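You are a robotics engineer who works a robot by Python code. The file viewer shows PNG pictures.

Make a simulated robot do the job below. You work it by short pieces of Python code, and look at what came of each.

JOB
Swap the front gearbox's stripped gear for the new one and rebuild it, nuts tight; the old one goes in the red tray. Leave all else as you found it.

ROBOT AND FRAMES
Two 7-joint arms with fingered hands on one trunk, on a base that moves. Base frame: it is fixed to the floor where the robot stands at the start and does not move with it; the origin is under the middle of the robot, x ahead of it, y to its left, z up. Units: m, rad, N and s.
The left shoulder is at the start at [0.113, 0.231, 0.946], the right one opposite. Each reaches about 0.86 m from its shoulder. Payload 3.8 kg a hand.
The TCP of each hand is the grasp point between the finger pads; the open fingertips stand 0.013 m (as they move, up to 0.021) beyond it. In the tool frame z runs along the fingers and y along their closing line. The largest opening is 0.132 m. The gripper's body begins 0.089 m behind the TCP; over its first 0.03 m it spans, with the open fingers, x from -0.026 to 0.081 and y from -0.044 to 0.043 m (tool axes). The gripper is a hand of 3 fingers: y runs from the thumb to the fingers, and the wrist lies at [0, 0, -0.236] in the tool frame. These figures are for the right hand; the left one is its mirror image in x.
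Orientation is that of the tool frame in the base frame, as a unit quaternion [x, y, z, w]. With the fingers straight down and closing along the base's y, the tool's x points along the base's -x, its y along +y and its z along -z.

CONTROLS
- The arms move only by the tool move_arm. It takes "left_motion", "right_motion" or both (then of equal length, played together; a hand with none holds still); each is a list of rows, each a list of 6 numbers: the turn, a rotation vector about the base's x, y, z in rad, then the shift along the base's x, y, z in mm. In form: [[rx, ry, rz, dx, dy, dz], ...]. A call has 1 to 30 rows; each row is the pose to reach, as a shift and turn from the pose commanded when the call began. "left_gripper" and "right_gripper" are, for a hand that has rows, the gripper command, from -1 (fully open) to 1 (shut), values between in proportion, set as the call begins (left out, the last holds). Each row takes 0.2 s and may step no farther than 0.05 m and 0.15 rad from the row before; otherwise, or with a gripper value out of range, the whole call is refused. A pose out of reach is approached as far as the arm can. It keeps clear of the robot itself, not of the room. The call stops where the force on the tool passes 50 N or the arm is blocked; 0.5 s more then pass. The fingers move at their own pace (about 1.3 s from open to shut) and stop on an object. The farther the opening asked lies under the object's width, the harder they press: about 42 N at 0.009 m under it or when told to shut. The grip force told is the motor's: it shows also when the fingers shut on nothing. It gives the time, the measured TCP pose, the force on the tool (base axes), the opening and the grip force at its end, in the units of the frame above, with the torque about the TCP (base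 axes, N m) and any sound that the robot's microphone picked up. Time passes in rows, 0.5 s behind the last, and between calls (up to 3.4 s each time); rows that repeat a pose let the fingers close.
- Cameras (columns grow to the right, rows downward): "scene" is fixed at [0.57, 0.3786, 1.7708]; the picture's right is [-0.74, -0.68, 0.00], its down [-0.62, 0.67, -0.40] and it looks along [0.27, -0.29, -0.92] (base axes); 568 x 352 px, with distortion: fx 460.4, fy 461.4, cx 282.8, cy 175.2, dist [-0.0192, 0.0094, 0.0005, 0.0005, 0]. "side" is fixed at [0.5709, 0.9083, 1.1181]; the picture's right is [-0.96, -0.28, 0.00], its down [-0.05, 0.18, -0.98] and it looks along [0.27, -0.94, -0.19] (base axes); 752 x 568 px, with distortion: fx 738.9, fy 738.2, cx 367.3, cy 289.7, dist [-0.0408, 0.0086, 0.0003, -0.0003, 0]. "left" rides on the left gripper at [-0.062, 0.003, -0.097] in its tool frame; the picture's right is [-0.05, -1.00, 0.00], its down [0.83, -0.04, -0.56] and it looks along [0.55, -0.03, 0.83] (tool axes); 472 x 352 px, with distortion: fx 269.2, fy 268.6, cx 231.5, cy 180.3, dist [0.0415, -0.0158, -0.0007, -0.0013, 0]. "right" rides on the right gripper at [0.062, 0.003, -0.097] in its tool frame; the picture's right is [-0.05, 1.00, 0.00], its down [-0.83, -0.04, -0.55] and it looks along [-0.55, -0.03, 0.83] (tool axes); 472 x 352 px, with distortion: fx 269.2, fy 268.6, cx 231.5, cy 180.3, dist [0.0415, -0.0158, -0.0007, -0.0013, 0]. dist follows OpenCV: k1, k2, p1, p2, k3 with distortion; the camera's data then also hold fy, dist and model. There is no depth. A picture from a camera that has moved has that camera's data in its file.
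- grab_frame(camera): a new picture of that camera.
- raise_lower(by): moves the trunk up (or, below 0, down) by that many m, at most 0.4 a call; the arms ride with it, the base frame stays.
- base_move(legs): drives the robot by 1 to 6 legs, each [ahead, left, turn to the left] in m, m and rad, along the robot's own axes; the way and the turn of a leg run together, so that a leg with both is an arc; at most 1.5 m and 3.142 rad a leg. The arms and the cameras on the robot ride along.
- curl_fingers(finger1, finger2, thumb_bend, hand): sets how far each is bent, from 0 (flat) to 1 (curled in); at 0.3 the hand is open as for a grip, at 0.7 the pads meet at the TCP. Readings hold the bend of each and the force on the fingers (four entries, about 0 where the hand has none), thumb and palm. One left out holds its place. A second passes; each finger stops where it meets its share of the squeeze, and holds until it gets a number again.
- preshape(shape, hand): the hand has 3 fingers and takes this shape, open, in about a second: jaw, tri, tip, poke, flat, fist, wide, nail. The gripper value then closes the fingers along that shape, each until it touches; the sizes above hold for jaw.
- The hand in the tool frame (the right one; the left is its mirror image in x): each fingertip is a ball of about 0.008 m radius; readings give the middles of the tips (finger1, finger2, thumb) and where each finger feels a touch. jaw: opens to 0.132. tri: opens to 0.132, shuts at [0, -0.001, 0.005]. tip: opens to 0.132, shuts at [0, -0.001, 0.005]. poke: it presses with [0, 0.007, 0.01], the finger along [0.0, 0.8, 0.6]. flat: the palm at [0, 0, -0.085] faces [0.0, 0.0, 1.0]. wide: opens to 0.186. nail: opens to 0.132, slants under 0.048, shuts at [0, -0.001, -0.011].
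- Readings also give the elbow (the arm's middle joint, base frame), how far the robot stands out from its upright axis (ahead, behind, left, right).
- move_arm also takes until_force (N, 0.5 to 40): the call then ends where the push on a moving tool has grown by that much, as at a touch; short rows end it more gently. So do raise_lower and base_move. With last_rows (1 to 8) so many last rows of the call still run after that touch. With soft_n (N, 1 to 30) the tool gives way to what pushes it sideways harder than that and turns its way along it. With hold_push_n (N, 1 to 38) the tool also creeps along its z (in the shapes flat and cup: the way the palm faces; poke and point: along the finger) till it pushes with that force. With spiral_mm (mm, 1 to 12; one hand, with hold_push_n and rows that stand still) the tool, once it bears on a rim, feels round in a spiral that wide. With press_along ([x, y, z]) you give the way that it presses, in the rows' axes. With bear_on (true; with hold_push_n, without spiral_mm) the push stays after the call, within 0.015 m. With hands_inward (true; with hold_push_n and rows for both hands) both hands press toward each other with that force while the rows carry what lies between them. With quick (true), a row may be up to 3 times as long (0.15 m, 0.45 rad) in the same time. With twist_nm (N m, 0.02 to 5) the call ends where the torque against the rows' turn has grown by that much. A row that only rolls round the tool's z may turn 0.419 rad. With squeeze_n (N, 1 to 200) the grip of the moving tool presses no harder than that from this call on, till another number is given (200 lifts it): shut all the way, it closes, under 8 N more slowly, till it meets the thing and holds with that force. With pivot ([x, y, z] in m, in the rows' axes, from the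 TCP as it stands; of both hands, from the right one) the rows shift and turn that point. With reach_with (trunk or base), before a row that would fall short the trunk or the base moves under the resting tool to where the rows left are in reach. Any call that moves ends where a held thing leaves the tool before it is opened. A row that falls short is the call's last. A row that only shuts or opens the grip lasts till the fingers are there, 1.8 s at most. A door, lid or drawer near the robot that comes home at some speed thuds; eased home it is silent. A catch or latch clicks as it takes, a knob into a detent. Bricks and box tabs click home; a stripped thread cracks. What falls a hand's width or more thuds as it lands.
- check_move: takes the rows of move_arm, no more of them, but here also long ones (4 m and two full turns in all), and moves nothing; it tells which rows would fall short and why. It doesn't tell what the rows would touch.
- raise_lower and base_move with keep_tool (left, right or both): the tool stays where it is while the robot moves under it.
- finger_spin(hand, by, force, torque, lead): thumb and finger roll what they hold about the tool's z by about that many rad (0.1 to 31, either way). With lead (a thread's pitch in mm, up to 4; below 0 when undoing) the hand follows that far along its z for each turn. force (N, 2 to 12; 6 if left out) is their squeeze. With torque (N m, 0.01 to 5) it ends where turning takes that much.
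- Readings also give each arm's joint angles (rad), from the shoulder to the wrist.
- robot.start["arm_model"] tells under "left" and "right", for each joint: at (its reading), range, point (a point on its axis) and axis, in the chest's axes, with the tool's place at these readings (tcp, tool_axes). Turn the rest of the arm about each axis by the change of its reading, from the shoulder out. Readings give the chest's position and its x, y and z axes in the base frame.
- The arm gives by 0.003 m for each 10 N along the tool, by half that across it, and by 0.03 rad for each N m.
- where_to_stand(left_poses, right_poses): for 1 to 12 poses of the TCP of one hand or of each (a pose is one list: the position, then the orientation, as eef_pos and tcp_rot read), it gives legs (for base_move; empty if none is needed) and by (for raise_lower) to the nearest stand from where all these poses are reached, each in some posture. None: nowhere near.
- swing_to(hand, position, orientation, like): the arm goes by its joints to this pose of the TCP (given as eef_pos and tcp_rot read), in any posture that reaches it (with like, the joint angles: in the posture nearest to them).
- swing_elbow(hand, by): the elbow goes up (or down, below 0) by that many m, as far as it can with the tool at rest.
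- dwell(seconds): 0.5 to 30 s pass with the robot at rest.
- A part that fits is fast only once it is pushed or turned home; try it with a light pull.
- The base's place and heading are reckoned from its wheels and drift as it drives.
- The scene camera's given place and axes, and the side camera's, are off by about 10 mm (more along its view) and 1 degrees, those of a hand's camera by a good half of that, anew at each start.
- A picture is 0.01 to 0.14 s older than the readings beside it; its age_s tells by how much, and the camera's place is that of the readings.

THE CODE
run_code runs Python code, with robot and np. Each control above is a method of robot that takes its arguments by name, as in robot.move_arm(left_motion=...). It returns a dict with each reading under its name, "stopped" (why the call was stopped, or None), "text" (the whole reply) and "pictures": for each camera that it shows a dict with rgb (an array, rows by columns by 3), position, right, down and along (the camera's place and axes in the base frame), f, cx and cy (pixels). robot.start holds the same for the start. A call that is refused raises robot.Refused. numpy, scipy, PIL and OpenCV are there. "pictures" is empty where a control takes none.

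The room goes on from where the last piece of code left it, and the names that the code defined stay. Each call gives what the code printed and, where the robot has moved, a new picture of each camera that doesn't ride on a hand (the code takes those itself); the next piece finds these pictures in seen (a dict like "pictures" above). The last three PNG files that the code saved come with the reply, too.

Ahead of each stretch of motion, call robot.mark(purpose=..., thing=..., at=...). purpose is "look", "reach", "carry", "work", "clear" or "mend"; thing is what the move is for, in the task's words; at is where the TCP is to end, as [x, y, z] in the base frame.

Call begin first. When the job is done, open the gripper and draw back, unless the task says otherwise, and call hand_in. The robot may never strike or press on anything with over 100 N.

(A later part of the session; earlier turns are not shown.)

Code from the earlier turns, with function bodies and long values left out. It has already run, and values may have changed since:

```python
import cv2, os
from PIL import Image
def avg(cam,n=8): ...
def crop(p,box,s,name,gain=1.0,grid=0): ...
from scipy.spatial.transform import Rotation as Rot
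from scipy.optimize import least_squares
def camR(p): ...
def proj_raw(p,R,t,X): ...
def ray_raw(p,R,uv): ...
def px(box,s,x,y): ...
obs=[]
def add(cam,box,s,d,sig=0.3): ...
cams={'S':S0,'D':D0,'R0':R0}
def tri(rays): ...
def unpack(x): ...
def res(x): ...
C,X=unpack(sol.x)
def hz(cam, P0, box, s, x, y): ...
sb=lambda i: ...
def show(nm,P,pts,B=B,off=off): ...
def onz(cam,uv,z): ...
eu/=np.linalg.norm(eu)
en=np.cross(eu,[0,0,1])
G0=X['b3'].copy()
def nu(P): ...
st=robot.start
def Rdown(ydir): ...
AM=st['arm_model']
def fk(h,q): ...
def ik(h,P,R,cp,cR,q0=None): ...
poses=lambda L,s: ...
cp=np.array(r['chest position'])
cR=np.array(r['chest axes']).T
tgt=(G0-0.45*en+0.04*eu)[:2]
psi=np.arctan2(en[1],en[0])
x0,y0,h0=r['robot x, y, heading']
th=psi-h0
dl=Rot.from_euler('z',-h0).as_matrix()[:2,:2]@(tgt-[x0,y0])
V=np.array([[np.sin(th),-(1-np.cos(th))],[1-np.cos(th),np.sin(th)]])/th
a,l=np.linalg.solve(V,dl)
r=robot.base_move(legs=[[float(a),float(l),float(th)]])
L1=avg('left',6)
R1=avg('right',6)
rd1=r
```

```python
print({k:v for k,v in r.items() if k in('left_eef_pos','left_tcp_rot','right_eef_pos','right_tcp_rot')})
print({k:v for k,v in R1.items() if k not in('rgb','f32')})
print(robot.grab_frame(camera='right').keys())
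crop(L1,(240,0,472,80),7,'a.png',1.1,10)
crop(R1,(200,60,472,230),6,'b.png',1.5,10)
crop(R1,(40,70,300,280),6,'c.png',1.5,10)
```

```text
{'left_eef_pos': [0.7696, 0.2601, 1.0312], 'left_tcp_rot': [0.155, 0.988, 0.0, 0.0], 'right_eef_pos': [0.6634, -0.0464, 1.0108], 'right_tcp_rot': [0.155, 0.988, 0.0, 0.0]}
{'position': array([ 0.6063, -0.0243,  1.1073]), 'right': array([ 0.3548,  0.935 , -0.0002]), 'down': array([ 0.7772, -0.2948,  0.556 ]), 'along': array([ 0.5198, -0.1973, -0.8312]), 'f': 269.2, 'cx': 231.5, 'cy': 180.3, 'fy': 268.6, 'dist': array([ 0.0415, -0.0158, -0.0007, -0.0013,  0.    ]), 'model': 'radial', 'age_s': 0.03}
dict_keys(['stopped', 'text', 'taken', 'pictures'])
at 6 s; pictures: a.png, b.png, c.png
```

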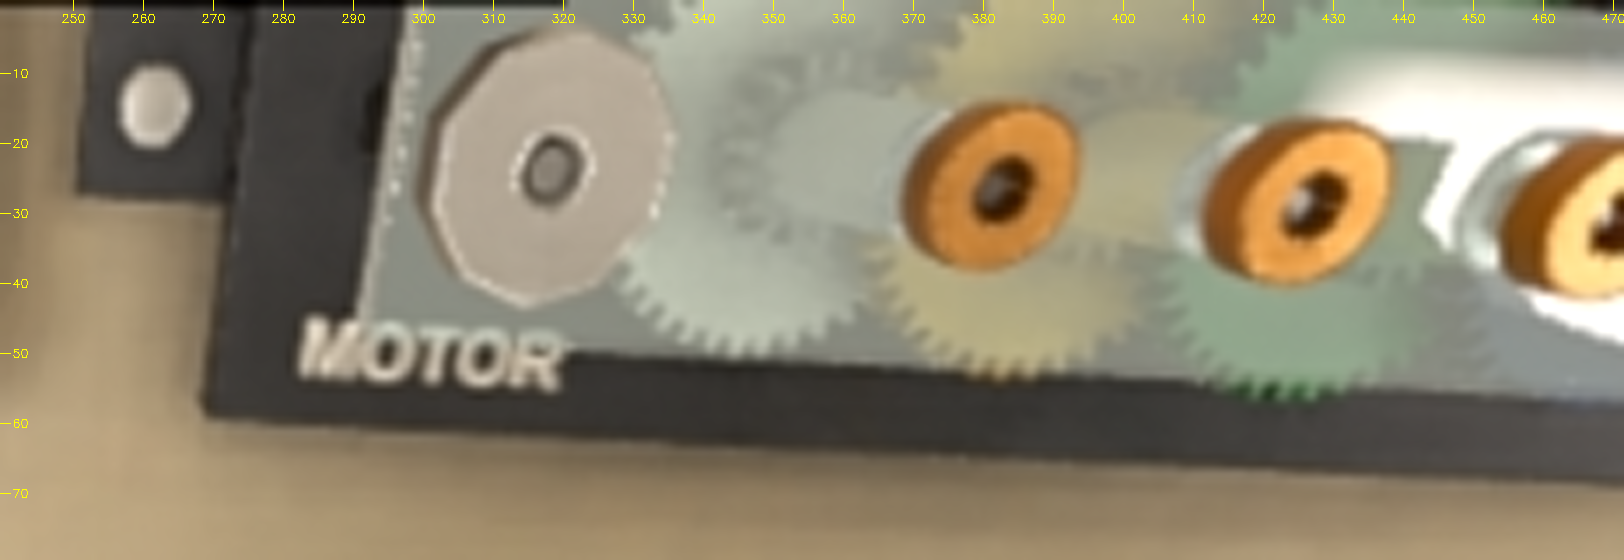

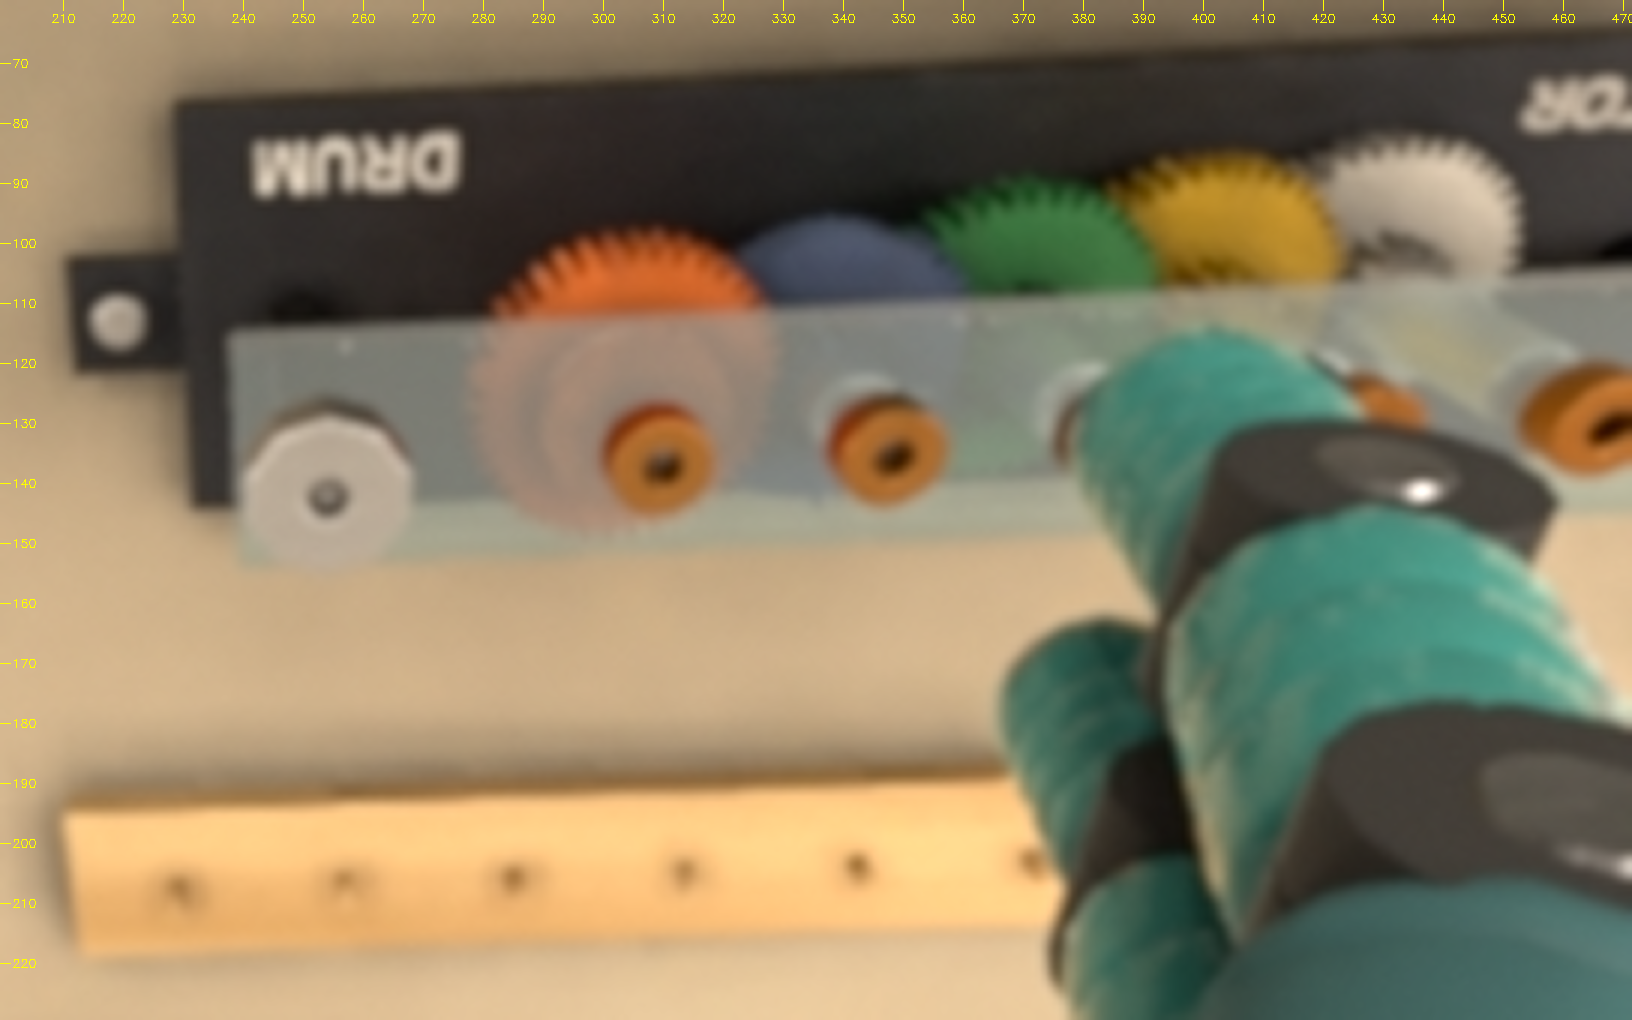

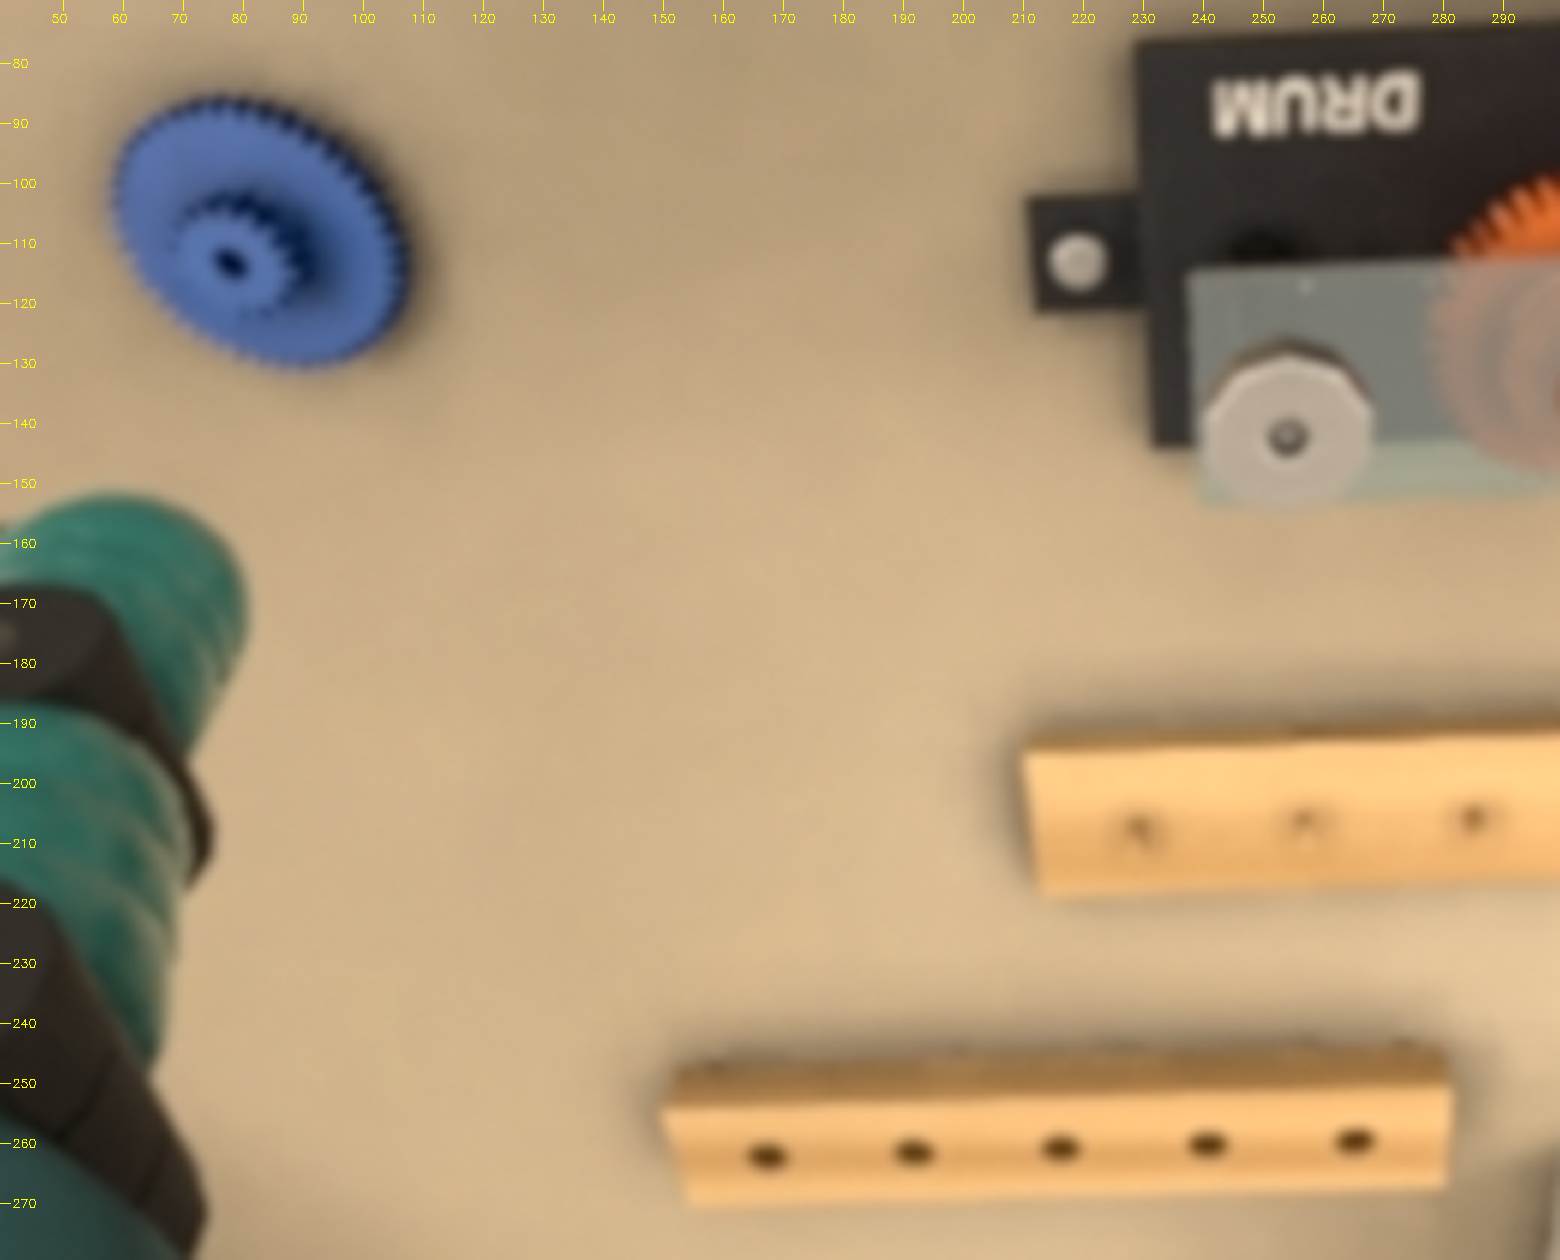

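```python
last=rd1
def pose(h,r=None):
    r=r or last
    return np.array(r[h+'_eef_pos'],float),Rot.from_quat(r[h+'_tcp_rot']).as_matrix()
def W(n,u,z): return np.r_[(G0+n*en+u*eu)[:2],z]
def g_for(w): return float(np.clip(1-w/0.066,-1,1))
def path(h,wps,R=None,step=0.03,rstep=0.12,n=None,ease=True):
    # rows from the measured pose through way points, evenly along the length, rounded by easing
    P0,R0_=pose(h); pts=np.array([P0]+[np.array(w,float) for w in wps])
    rv=np.zeros(3) if R is None else Rot.from_matrix(R@R0_.T).as_rotvec()
    s=np.r_[0,np.cumsum(np.linalg.norm(np.diff(pts,axis=0),axis=1)+1e-9)]
    k=1.25 if ease else 1
    if n is None: n=int(max(1,np.ceil(k*s[-1]/step),np.ceil(k*np.linalg.norm(rv)/rstep)))
    t=np.arange(1,n+1)/n
    if ease and n>2: t=0.5*t+0.5*(3*t*t-2*t**3)
    return [[float(v) for v in np.r_[rv*a,1000*(np.array([np.interp(a*s[-1],s,pts[:,j]) for j in range(3)])-P0)]] for a in t]
def brief(r,hs=('left','right')):
    print('t',r['time'],'stopped:',r['stopped'])
    known=set(rd1.keys())
    for h in hs:
        P,R=pose(h,r); e=np.round(Rot.from_matrix(R@RW.T).as_rotvec()@np.array([en,eu,[0,0,1]]).T,3)
        F=np.array(r[h+'_wrist_force']);M=np.array(r[h+'_moment'])
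        print(' ',h,'nuz',nu(P),'rot',e,'F',np.round([F@en,F@eu,F[2]],1),'M',np.round([M@en,M@eu,M[2]],2),'open',r[h+'_opening'],'grip',r[h+'_gripper_force'],'ff',r[h+'_finger forces'],'tips',r[h+'_fingertips'])
    ex={k:v for k,v in r.items() if k not in known}
    if ex: print('  extra',ex)
def do(fn,hs=('left','right'),**kw):
    global last
    r=getattr(robot,fn)(**kw); last=r; brief(r,hs); return r
def mark(p,t,P): robot.mark(purpose=p,thing=t,at=[float(v) for v in P])
RW=Rdown(-en)
views={'R1':('right',R1),'L1':('left',L1)}
mark('reach','nuts',W(0,-.122,.945))
do('preshape',hs=('right',),shape='tip',hand='right'); do('preshape',hs=('left',),shape='tip',hand='left')
rl=path('left',[W(0,.128,.955)],RW,n=15); rr=path('right',[W(0,-.128,.955)],RW,n=15)
print(robot.check_move(left_motion=rl,right_motion=rr)['text'])
r=do('move_arm',left_motion=rl,right_motion=rr,left_gripper=g_for(.06),right_gripper=g_for(.06))
L2=avg('left',6);R2=avg('right',6); views.update(R2=('right',R2),L2=('left',L2)); rd2=r
crop(L2,(0,0,472,352),3,'a.png',1.2,20);_=crop(R2,(0,0,472,352),3,'b.png',1.4,20)
```

```text
t 7.1 stopped: None
  right nuz [-0.0468 -0.1368  1.0109] rot [ 0.     0.    -1.564] F [ 0.   0.2 -0.2] M [-0.01 -0.03 -0.01] open 0.132 grip 0.1 ff [0.0, 0.0, 0.0, 0.0, 0.0, 0.0] tips [[0.0125, 0.074, 0.0049], [-0.0123, 0.075, 0.0046], [-0.0006, -0.0746, 0.0036]]
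t 8.0 stopped: None
  left nuz [-0.0416  0.1876  1.0314] rot [ 0.     0.    -1.564] F [ 0.1  0.  -0.8] M [ 0.01 -0.02  0.02] open 0.132 grip 0.2 ff [0.0, 0.0, 0.0, 0.0, 0.0, 0.0] tips [[-0.012, 0.0731, 0.005], [0.0116, 0.0737, 0.0047], [0.0008, -0.0742, 0.0036]]
every row is in reach
left fingertips at the last pose, as now bent (base frame): [[0.725, 0.225, 0.95], [0.717, 0.202, 0.95], [0.863, 0.167, 0.951]]
right fingertips at the last pose, as now bent (base frame): [[0.638, -0.042, 0.949], [0.645, -0.019, 0.949], [0.783, -0.077, 0.95]]
t 11.3 stopped: None
  left nuz [0.0015 0.1288 0.9544] rot [-0.001 -0.004 -0.001] F [-0.1  0.1 -0.2] M [0.01 0.   0.02] open 0.0587 grip 0.0 ff [0.1, 0.0, 0.0, 0.0, 0.0, 0.0] tips [[-0.0123, 0.0381, 0.0069], [0.012, 0.0384, 0.0061], [-0.0003, -0.0389, 0.0041]]
  right nuz [ 0.0012 -0.1273  0.9551] rot [-0.     0.003 -0.003] F [0.2 0.4 0.6] M [-0.02 -0.01 -0.01] open 0.0601 grip 0.1 ff [0.0, 0.0, 0.1, 0.0, 0.0, 0.0] tips [[0.0118, 0.038, 0.0057], [-0.0113, 0.0378, 0.0047], [-0.0001, -0.0389, 0.0045]]
  extra {"left joints allow a turn about the tool's z of": [4.363, -1.92], "right joints allow a turn about the tool's z of": [5.061, -1.222]}
at 11 s; pictures: scene, side, a.png, b.png
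```

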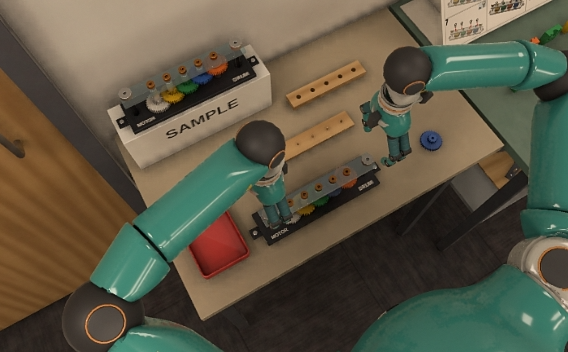

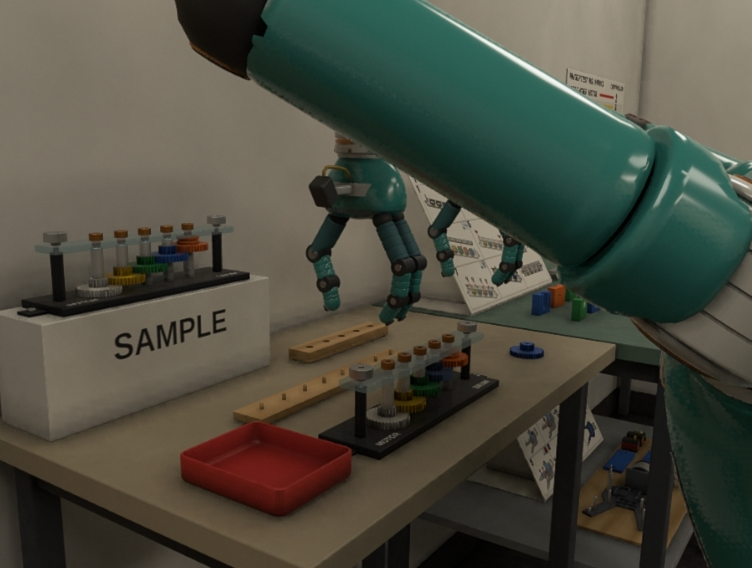

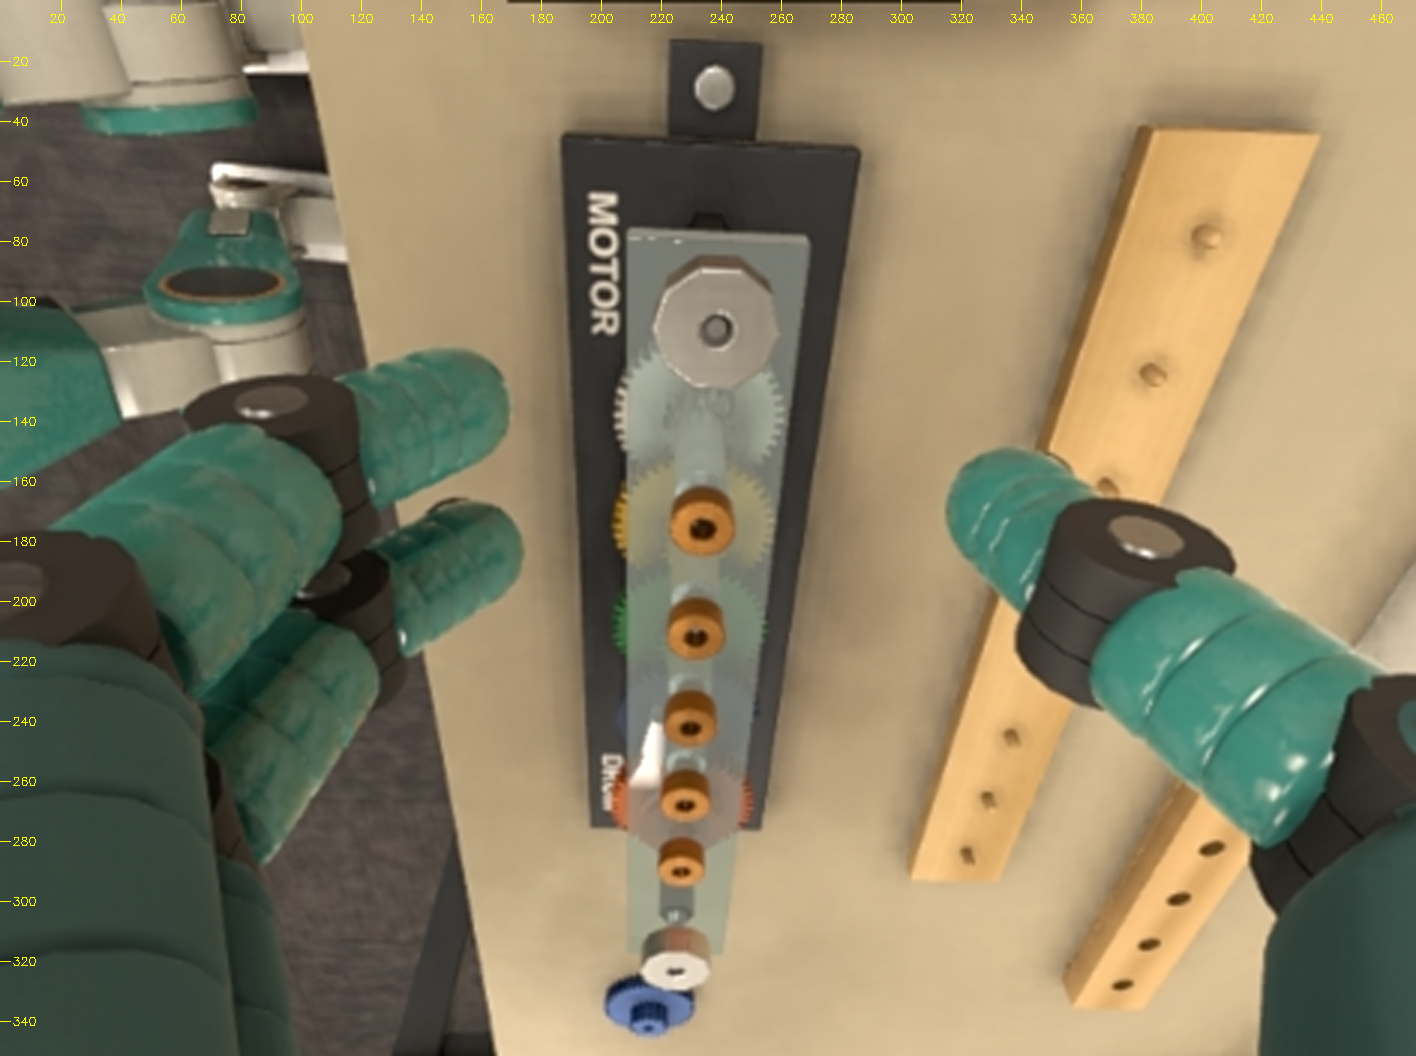

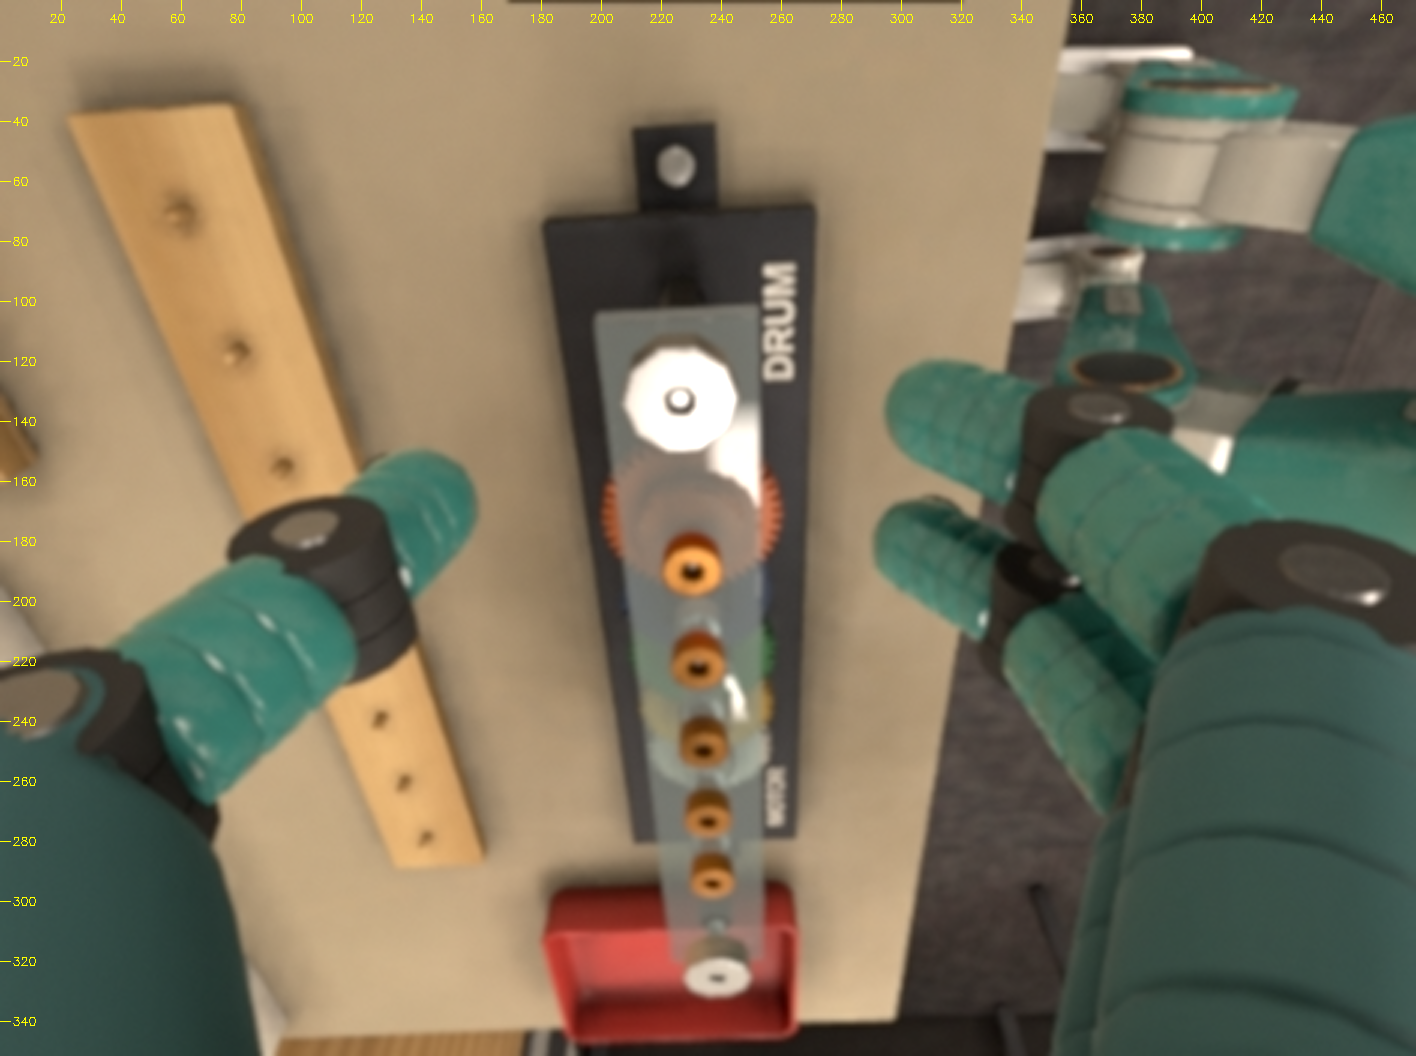

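```python
a=crop(L2,(180,10,290,180),7,None,1.1,10);b=crop(L2,(180,180,290,350),7,None,1.1,10);Image.fromarray(np.hstack([a,b])).save('a.png')
a=crop(R2,(175,30,285,200),7,None,1.3,10);b=crop(R2,(175,175,285,345),7,None,1.3,10);Image.fromarray(np.hstack([a,b])).save('b.png')
```

```text
at 11 s; pictures: a.png, b.png
```

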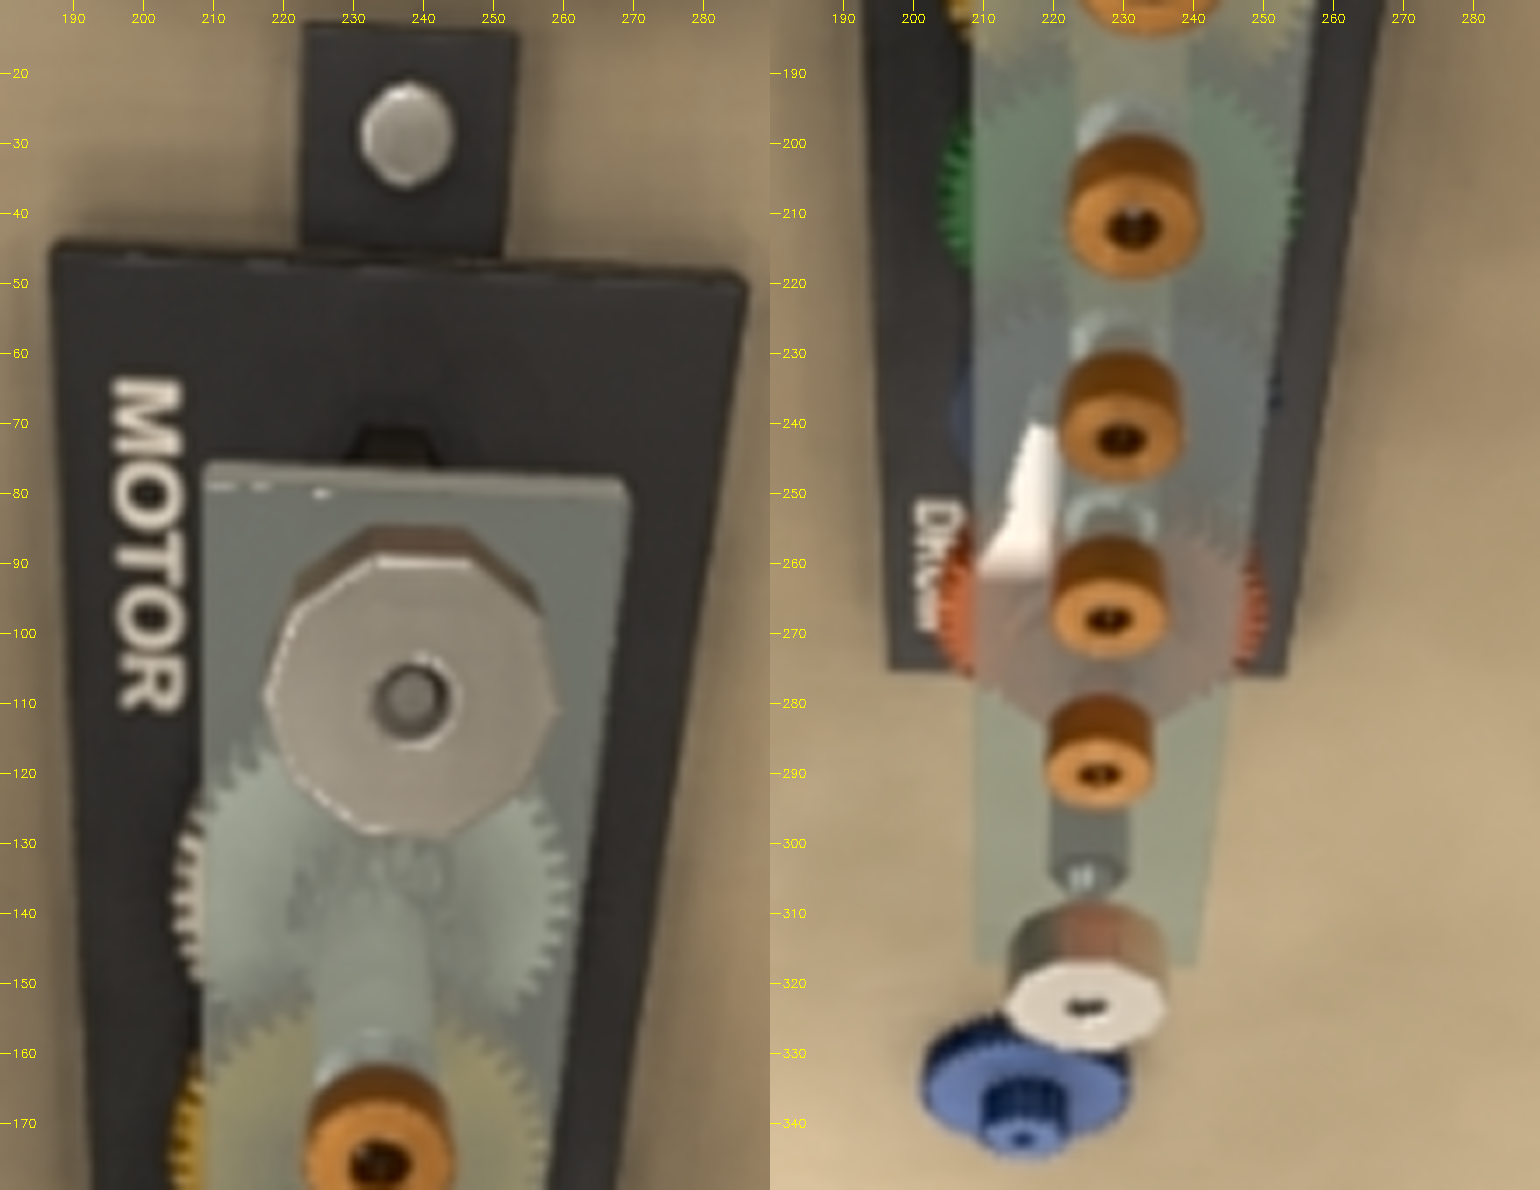

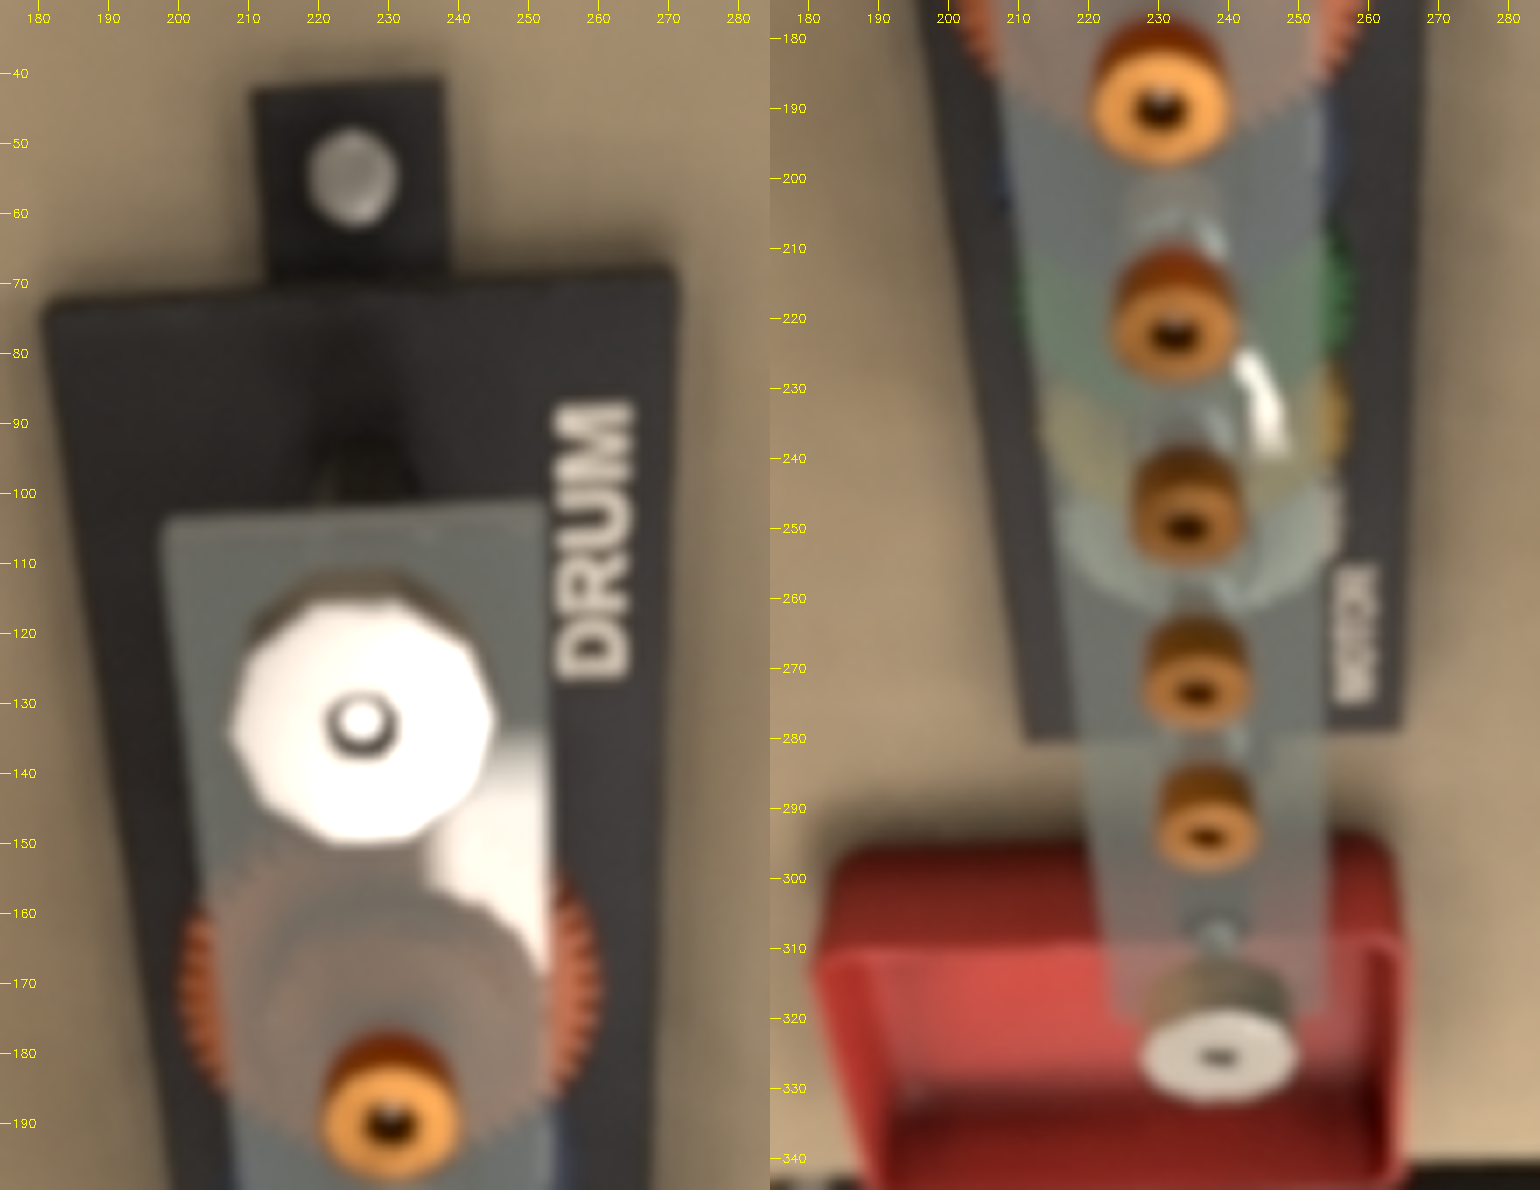

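```python
add('L1',(240,0),7,dict(sM=(155,106),nM=(552,172),b1=(1003,189),b2=(1314,205)))
add('R1',(200,60),6,dict(sD=(118,322),nD=(328,497),b5=(663,467),b4=(895,457)))
add('R1',(200,60),6,dict(p8=(180,888),p7=(345,883),p6=(514,878),p5=(685,872),p4=(857,866)),.6)
add('R1',(40,70),6,dict(g=(230,263),h5=(767,1157),h4=(914,1152),h3=(1061,1148),h2=(1208,1144),h1=(1355,1140)))
add('L2',(180,10),7,dict(sM=(407,135),nM=(412,701),b1=(380,1164)))
add('L2',(180,180),7,dict(b2=(364,228),b3=(351,439),b4=(339,619),b5=(329,774),nD=(316,1006),g=(252,1139)))
add('L2',(0,0),3,dict(h2=(1212,848),h3=(1179,899),h4=(1149,944),h5=(1123,985)),.4)
add('L2',(0,0),3,dict(p1=(1206,236),p2=(1153,374),p6=(1012,736),p7=(989,799),p8=(967,855)),.7)
add('R2',(175,30),7,dict(sD=(353,177),nD=(362,724),b5=(391,1122)))
add('R2',(175,175),7,dict(b4=(405,334),b3=(417,526),b2=(427,692),b1=(437,836),nM=(449,1056)))
add('R2',(0,0),3,dict(p8=(178,215),p7=(235,352),p6=(283,467),p3=(380,718),p2=(404,782),p1=(426,837)),.7)
add('S',(240,140),10,dict(sM=(150,930)))
add('S',(210,50),9,dict(p6=(925,777)),.6)
cams.update(L1=L1,R1=R1,L2=L2,R2=R2)
def bundle(verbose=True):
    global C,X,mount
    names=sorted({o[1] for o in obs}); hv=[c for c in cams if c[0] in 'LR']
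    def unpack(x):
        Cc={}; Rf=Rot.from_euler('z',x[26]).as_matrix(); tf=np.r_[x[24:26],0]; c0=np.array([.75,.07,0])
        for c in cams:
            i={'S':0,'D':1,'L':2,'R':3}[c[0]]; R=camR(cams[c]); t=np.array(cams[c]['position'],float)
            if c in hv:
                e=x[27+6*hv.index(c):33+6*hv.index(c)]; R=Rot.from_rotvec(e[:3]).as_matrix()@R; t=t+e[3:]
            t=t+R@x[6*i+3:6*i+6]; R=R@Rot.from_rotvec(x[6*i:6*i+3]).as_matrix()
            if c in('S','D','R0'): R=Rf@R; t=Rf@(t-c0)+c0+tf
            Cc[c]=(R,t)
        o=27+6*len(hv)
        return Cc,{n:x[o+3*i:o+3+3*i] for i,n in enumerate(names)}
    byc={c:[o for o in obs if o[0]==c] for c in cams}
    def res(x):
        Cc,Xx=unpack(x); r=[]
        for c,os_ in byc.items():
            if os_: r+=list(((proj_raw(cams[c],*Cc[c],np.array([Xx[o[1]] for o in os_]))-np.array([o[2] for o in os_]))/np.array([[o[3]] for o in os_])).ravel())
        for i in range(4):
            f=0.55 if i>1 else 1
            r+=list(x[6*i:6*i+3]/(.01*f))+list(x[6*i+3:6*i+6]/(np.array([.006,.006,.012])*f))
        r+=list(x[24:27]/[.01,.01,.015])
        r+=list(x[27:27+6*len(hv)]/np.tile([.0015]*3+[.0004]*3,len(hv)))
        for grp in (['b1','b2','b3','b4','b5'],['nM','nD'],['sM','sD'],['h1','h2','h3','h4','h5'],['p1','p2','p3','p4','p5','p6','p7','p8'],['cFM','cFD','cBM'],['snM','snD'],['sb1','sb3','sb5']):
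            z=np.array([Xx[g][2] for g in grp]); r+=list((z-z.mean())/.0002)
        return np.array(r)
    Xi={n:X[n] if n in X else tri([(cams[c]['position'],ray_raw(cams[c],camR(cams[c]),uv)[0]) for c,k,uv,s in obs if k==n]) for n in names}
    sol=least_squares(res,np.r_[np.zeros(27+6*len(hv)),np.concatenate([Xi[n] for n in names])],x_scale=.001)
    C,X=unpack(sol.x); mount={'left':sol.x[12:18],'right':sol.x[18:24]}
    sd=np.sqrt(np.diag(np.linalg.inv(sol.jac.T@sol.jac)))
    print('cost',sol.cost,len(sol.fun)-len(sol.x)); print(sol.x[:24].reshape(4,6),sol.x[24:27]); print(sd[:24].reshape(4,6))
    print({c:np.round(sol.x[27+6*i:33+6*i]*1000,1) for i,c in enumerate(hv)})
    if verbose:
        for i,n in enumerate(names): print(n,nu(X[n]),np.round(1000*sd[27+6*len(hv)+3*i:][:3],1))
bundle()
```

```text
cost 38.84839137375828 187
[[-0.0038  0.0006  0.0146  0.0027  0.0086 -0.0086]
 [-0.007   0.0021 -0.0144 -0.0044 -0.0013  0.0148]
 [-0.0093  0.0039  0.009  -0.0052  0.0006  0.0078]
 [-0.0044  0.0017  0.0003  0.0017  0.0018 -0.0028]] [ 0.0055  0.0049 -0.001 ]
[[0.0028 0.0029 0.0028 0.0031 0.0029 0.0036]
 [0.0015 0.0028 0.002  0.003  0.0029 0.0029]
 [0.002  0.0024 0.0022 0.0007 0.0017 0.0024]
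 [0.0017 0.0021 0.0022 0.0007 0.0017 0.0025]]
{'R0': array([-0.7, -0.3,  0.4,  0. , -0. ,  0. ]), 'L1': array([ 0.1,  0.5, -0.4, -0.1,  0. , -0. ]), 'R1': array([ 0.2, -0.2, -0.1,  0.1,  0. ,  0.1]), 'L2': array([-0.4, -0.5, -0. , -0.1,  0.1,  0. ]), 'R2': array([ 0.1,  0.5, -0.3,  0. , -0.1, -0.1])}
b1 [0.0032 0.0768 0.8809] [0.4 0.5 2.9]
b2 [0.0031 0.0418 0.8809] [0.4 0.5 2.9]
b3 [0.003  0.0068 0.8809] [0.4 0.5 2.9]
b4 [ 0.0028 -0.0281  0.8809] [0.4 0.5 2.9]
b5 [ 0.0027 -0.0633  0.8809] [0.5 0.5 2.9]
cBM [0.0417 0.151  0.8094] [0.9 1.3 3. ]
cFD [-0.0364 -0.1377  0.8094] [0.9 1.6 3. ]
cFM [-0.0368  0.1514  0.8094] [0.8 1.3 3. ]
g [-0.0075 -0.3055  0.8187] [0.9 1.1 3. ]
h1 [ 0.2484 -0.0918  0.8181] [1.  1.  3.1]
h2 [ 0.2483 -0.1317  0.818 ] [0.9 1.  3.1]
h3 [ 0.2483 -0.1718  0.818 ] [1.  1.1 3.1]
h4 [ 0.248 -0.212  0.818] [1.  1.2 3.1]
h5 [ 0.248  -0.2521  0.818 ] [1.  1.3 3.1]
nD [ 0.0025 -0.1153  0.8869] [0.5 0.5 2.9]
nM [0.0032 0.1287 0.887 ] [0.5 0.5 2.9]
p1 [0.1391 0.1338 0.8148] [0.8 0.7 3. ]
p2 [0.1396 0.0939 0.8148] [0.8 0.8 3. ]
p3 [0.1395 0.0536 0.8148] [0.8 0.9 3. ]
p4 [0.1397 0.0139 0.8148] [0.9 0.8 3. ]
p5 [ 0.1396 -0.0261  0.8148] [0.9 0.9 3. ]
p6 [ 0.1395 -0.0658  0.8147] [0.8 0.8 3. ]
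p7 [ 0.1399 -0.106   0.8148] [0.8 0.8 3. ]
p8 [ 0.1402 -0.1457  0.8148] [0.8 0.8 3. ]
sD [ 0.0019 -0.1506  0.8066] [0.6 0.6 3. ]
sM [0.0033 0.1634 0.8066] [0.6 0.6 3. ]
sb1 [0.3174 0.2158 1.0102] [1.6 1.5 3.1]
sb3 [0.3175 0.1459 1.0102] [1.5 1.5 3.1]
sb5 [0.3176 0.0759 1.0102] [1.4 1.6 3.1]
snD [0.3178 0.0241 1.0159] [1.4 1.6 3.1]
snM [0.3184 0.2677 1.0159] [1.7 1.5 3.1]
ssM [0.3174 0.3031 0.9363] [1.8 1.6 3.1]
tc [-0.1017 -0.4515  0.8008] [1.4 2.6 3.2]
at 11 s; pictures: none, as the robot has not moved
```

```python
def handcam(h,p):
    R=camR(p); m=mount[h]; return R@Rot.from_rotvec(m[:3]).as_matrix(), np.array(p['position'])+R@m[3:]
def ballpts(c,t,rad=.008):
    d=c-t; L=np.linalg.norm(d); d/=L; a=np.cross(d,[.3,.5,.1]);a/=np.linalg.norm(a);b=np.cross(d,a)
    an=np.linspace(0,2*np.pi,48); return c-d*rad*rad/L+rad*np.sqrt(1-(rad/L)**2)*(np.outer(np.cos(an),a)+np.outer(np.sin(an),b))
def draw(im,uv,box,s,col=(255,0,0)):
    for q in uv: cv2.circle(im,(int(round((q[0]-box[0]+.5)*s-.5)),int(round((q[1]-box[1]+.5)*s-.5))),1,col,-1)
def tipsview(h,p,r,box,s):
    im=crop(p,box,s,None,1.3,10); R,t=handcam(h,p); P,Rt=pose(h,r)
    for tp in r[h+'_fingertips']: draw(im,proj_raw(p,R,t,ballpts(P+Rt@np.array(tp),t)),box,s)
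    return im
Image.fromarray(np.vstack([tipsview('left',L2,rd2,(110,100,370,220),6),tipsview('right',R2,rd2,(100,100,360,220),6)])).save('a.png')
Image.fromarray(np.vstack([tipsview('left',L1,rd1,(0,100,472,220),4),tipsview('right',R1,rd1,(0,100,472,220),4)])).save('b.png')
```

```text
at 11 s; pictures: a.png, b.png
```

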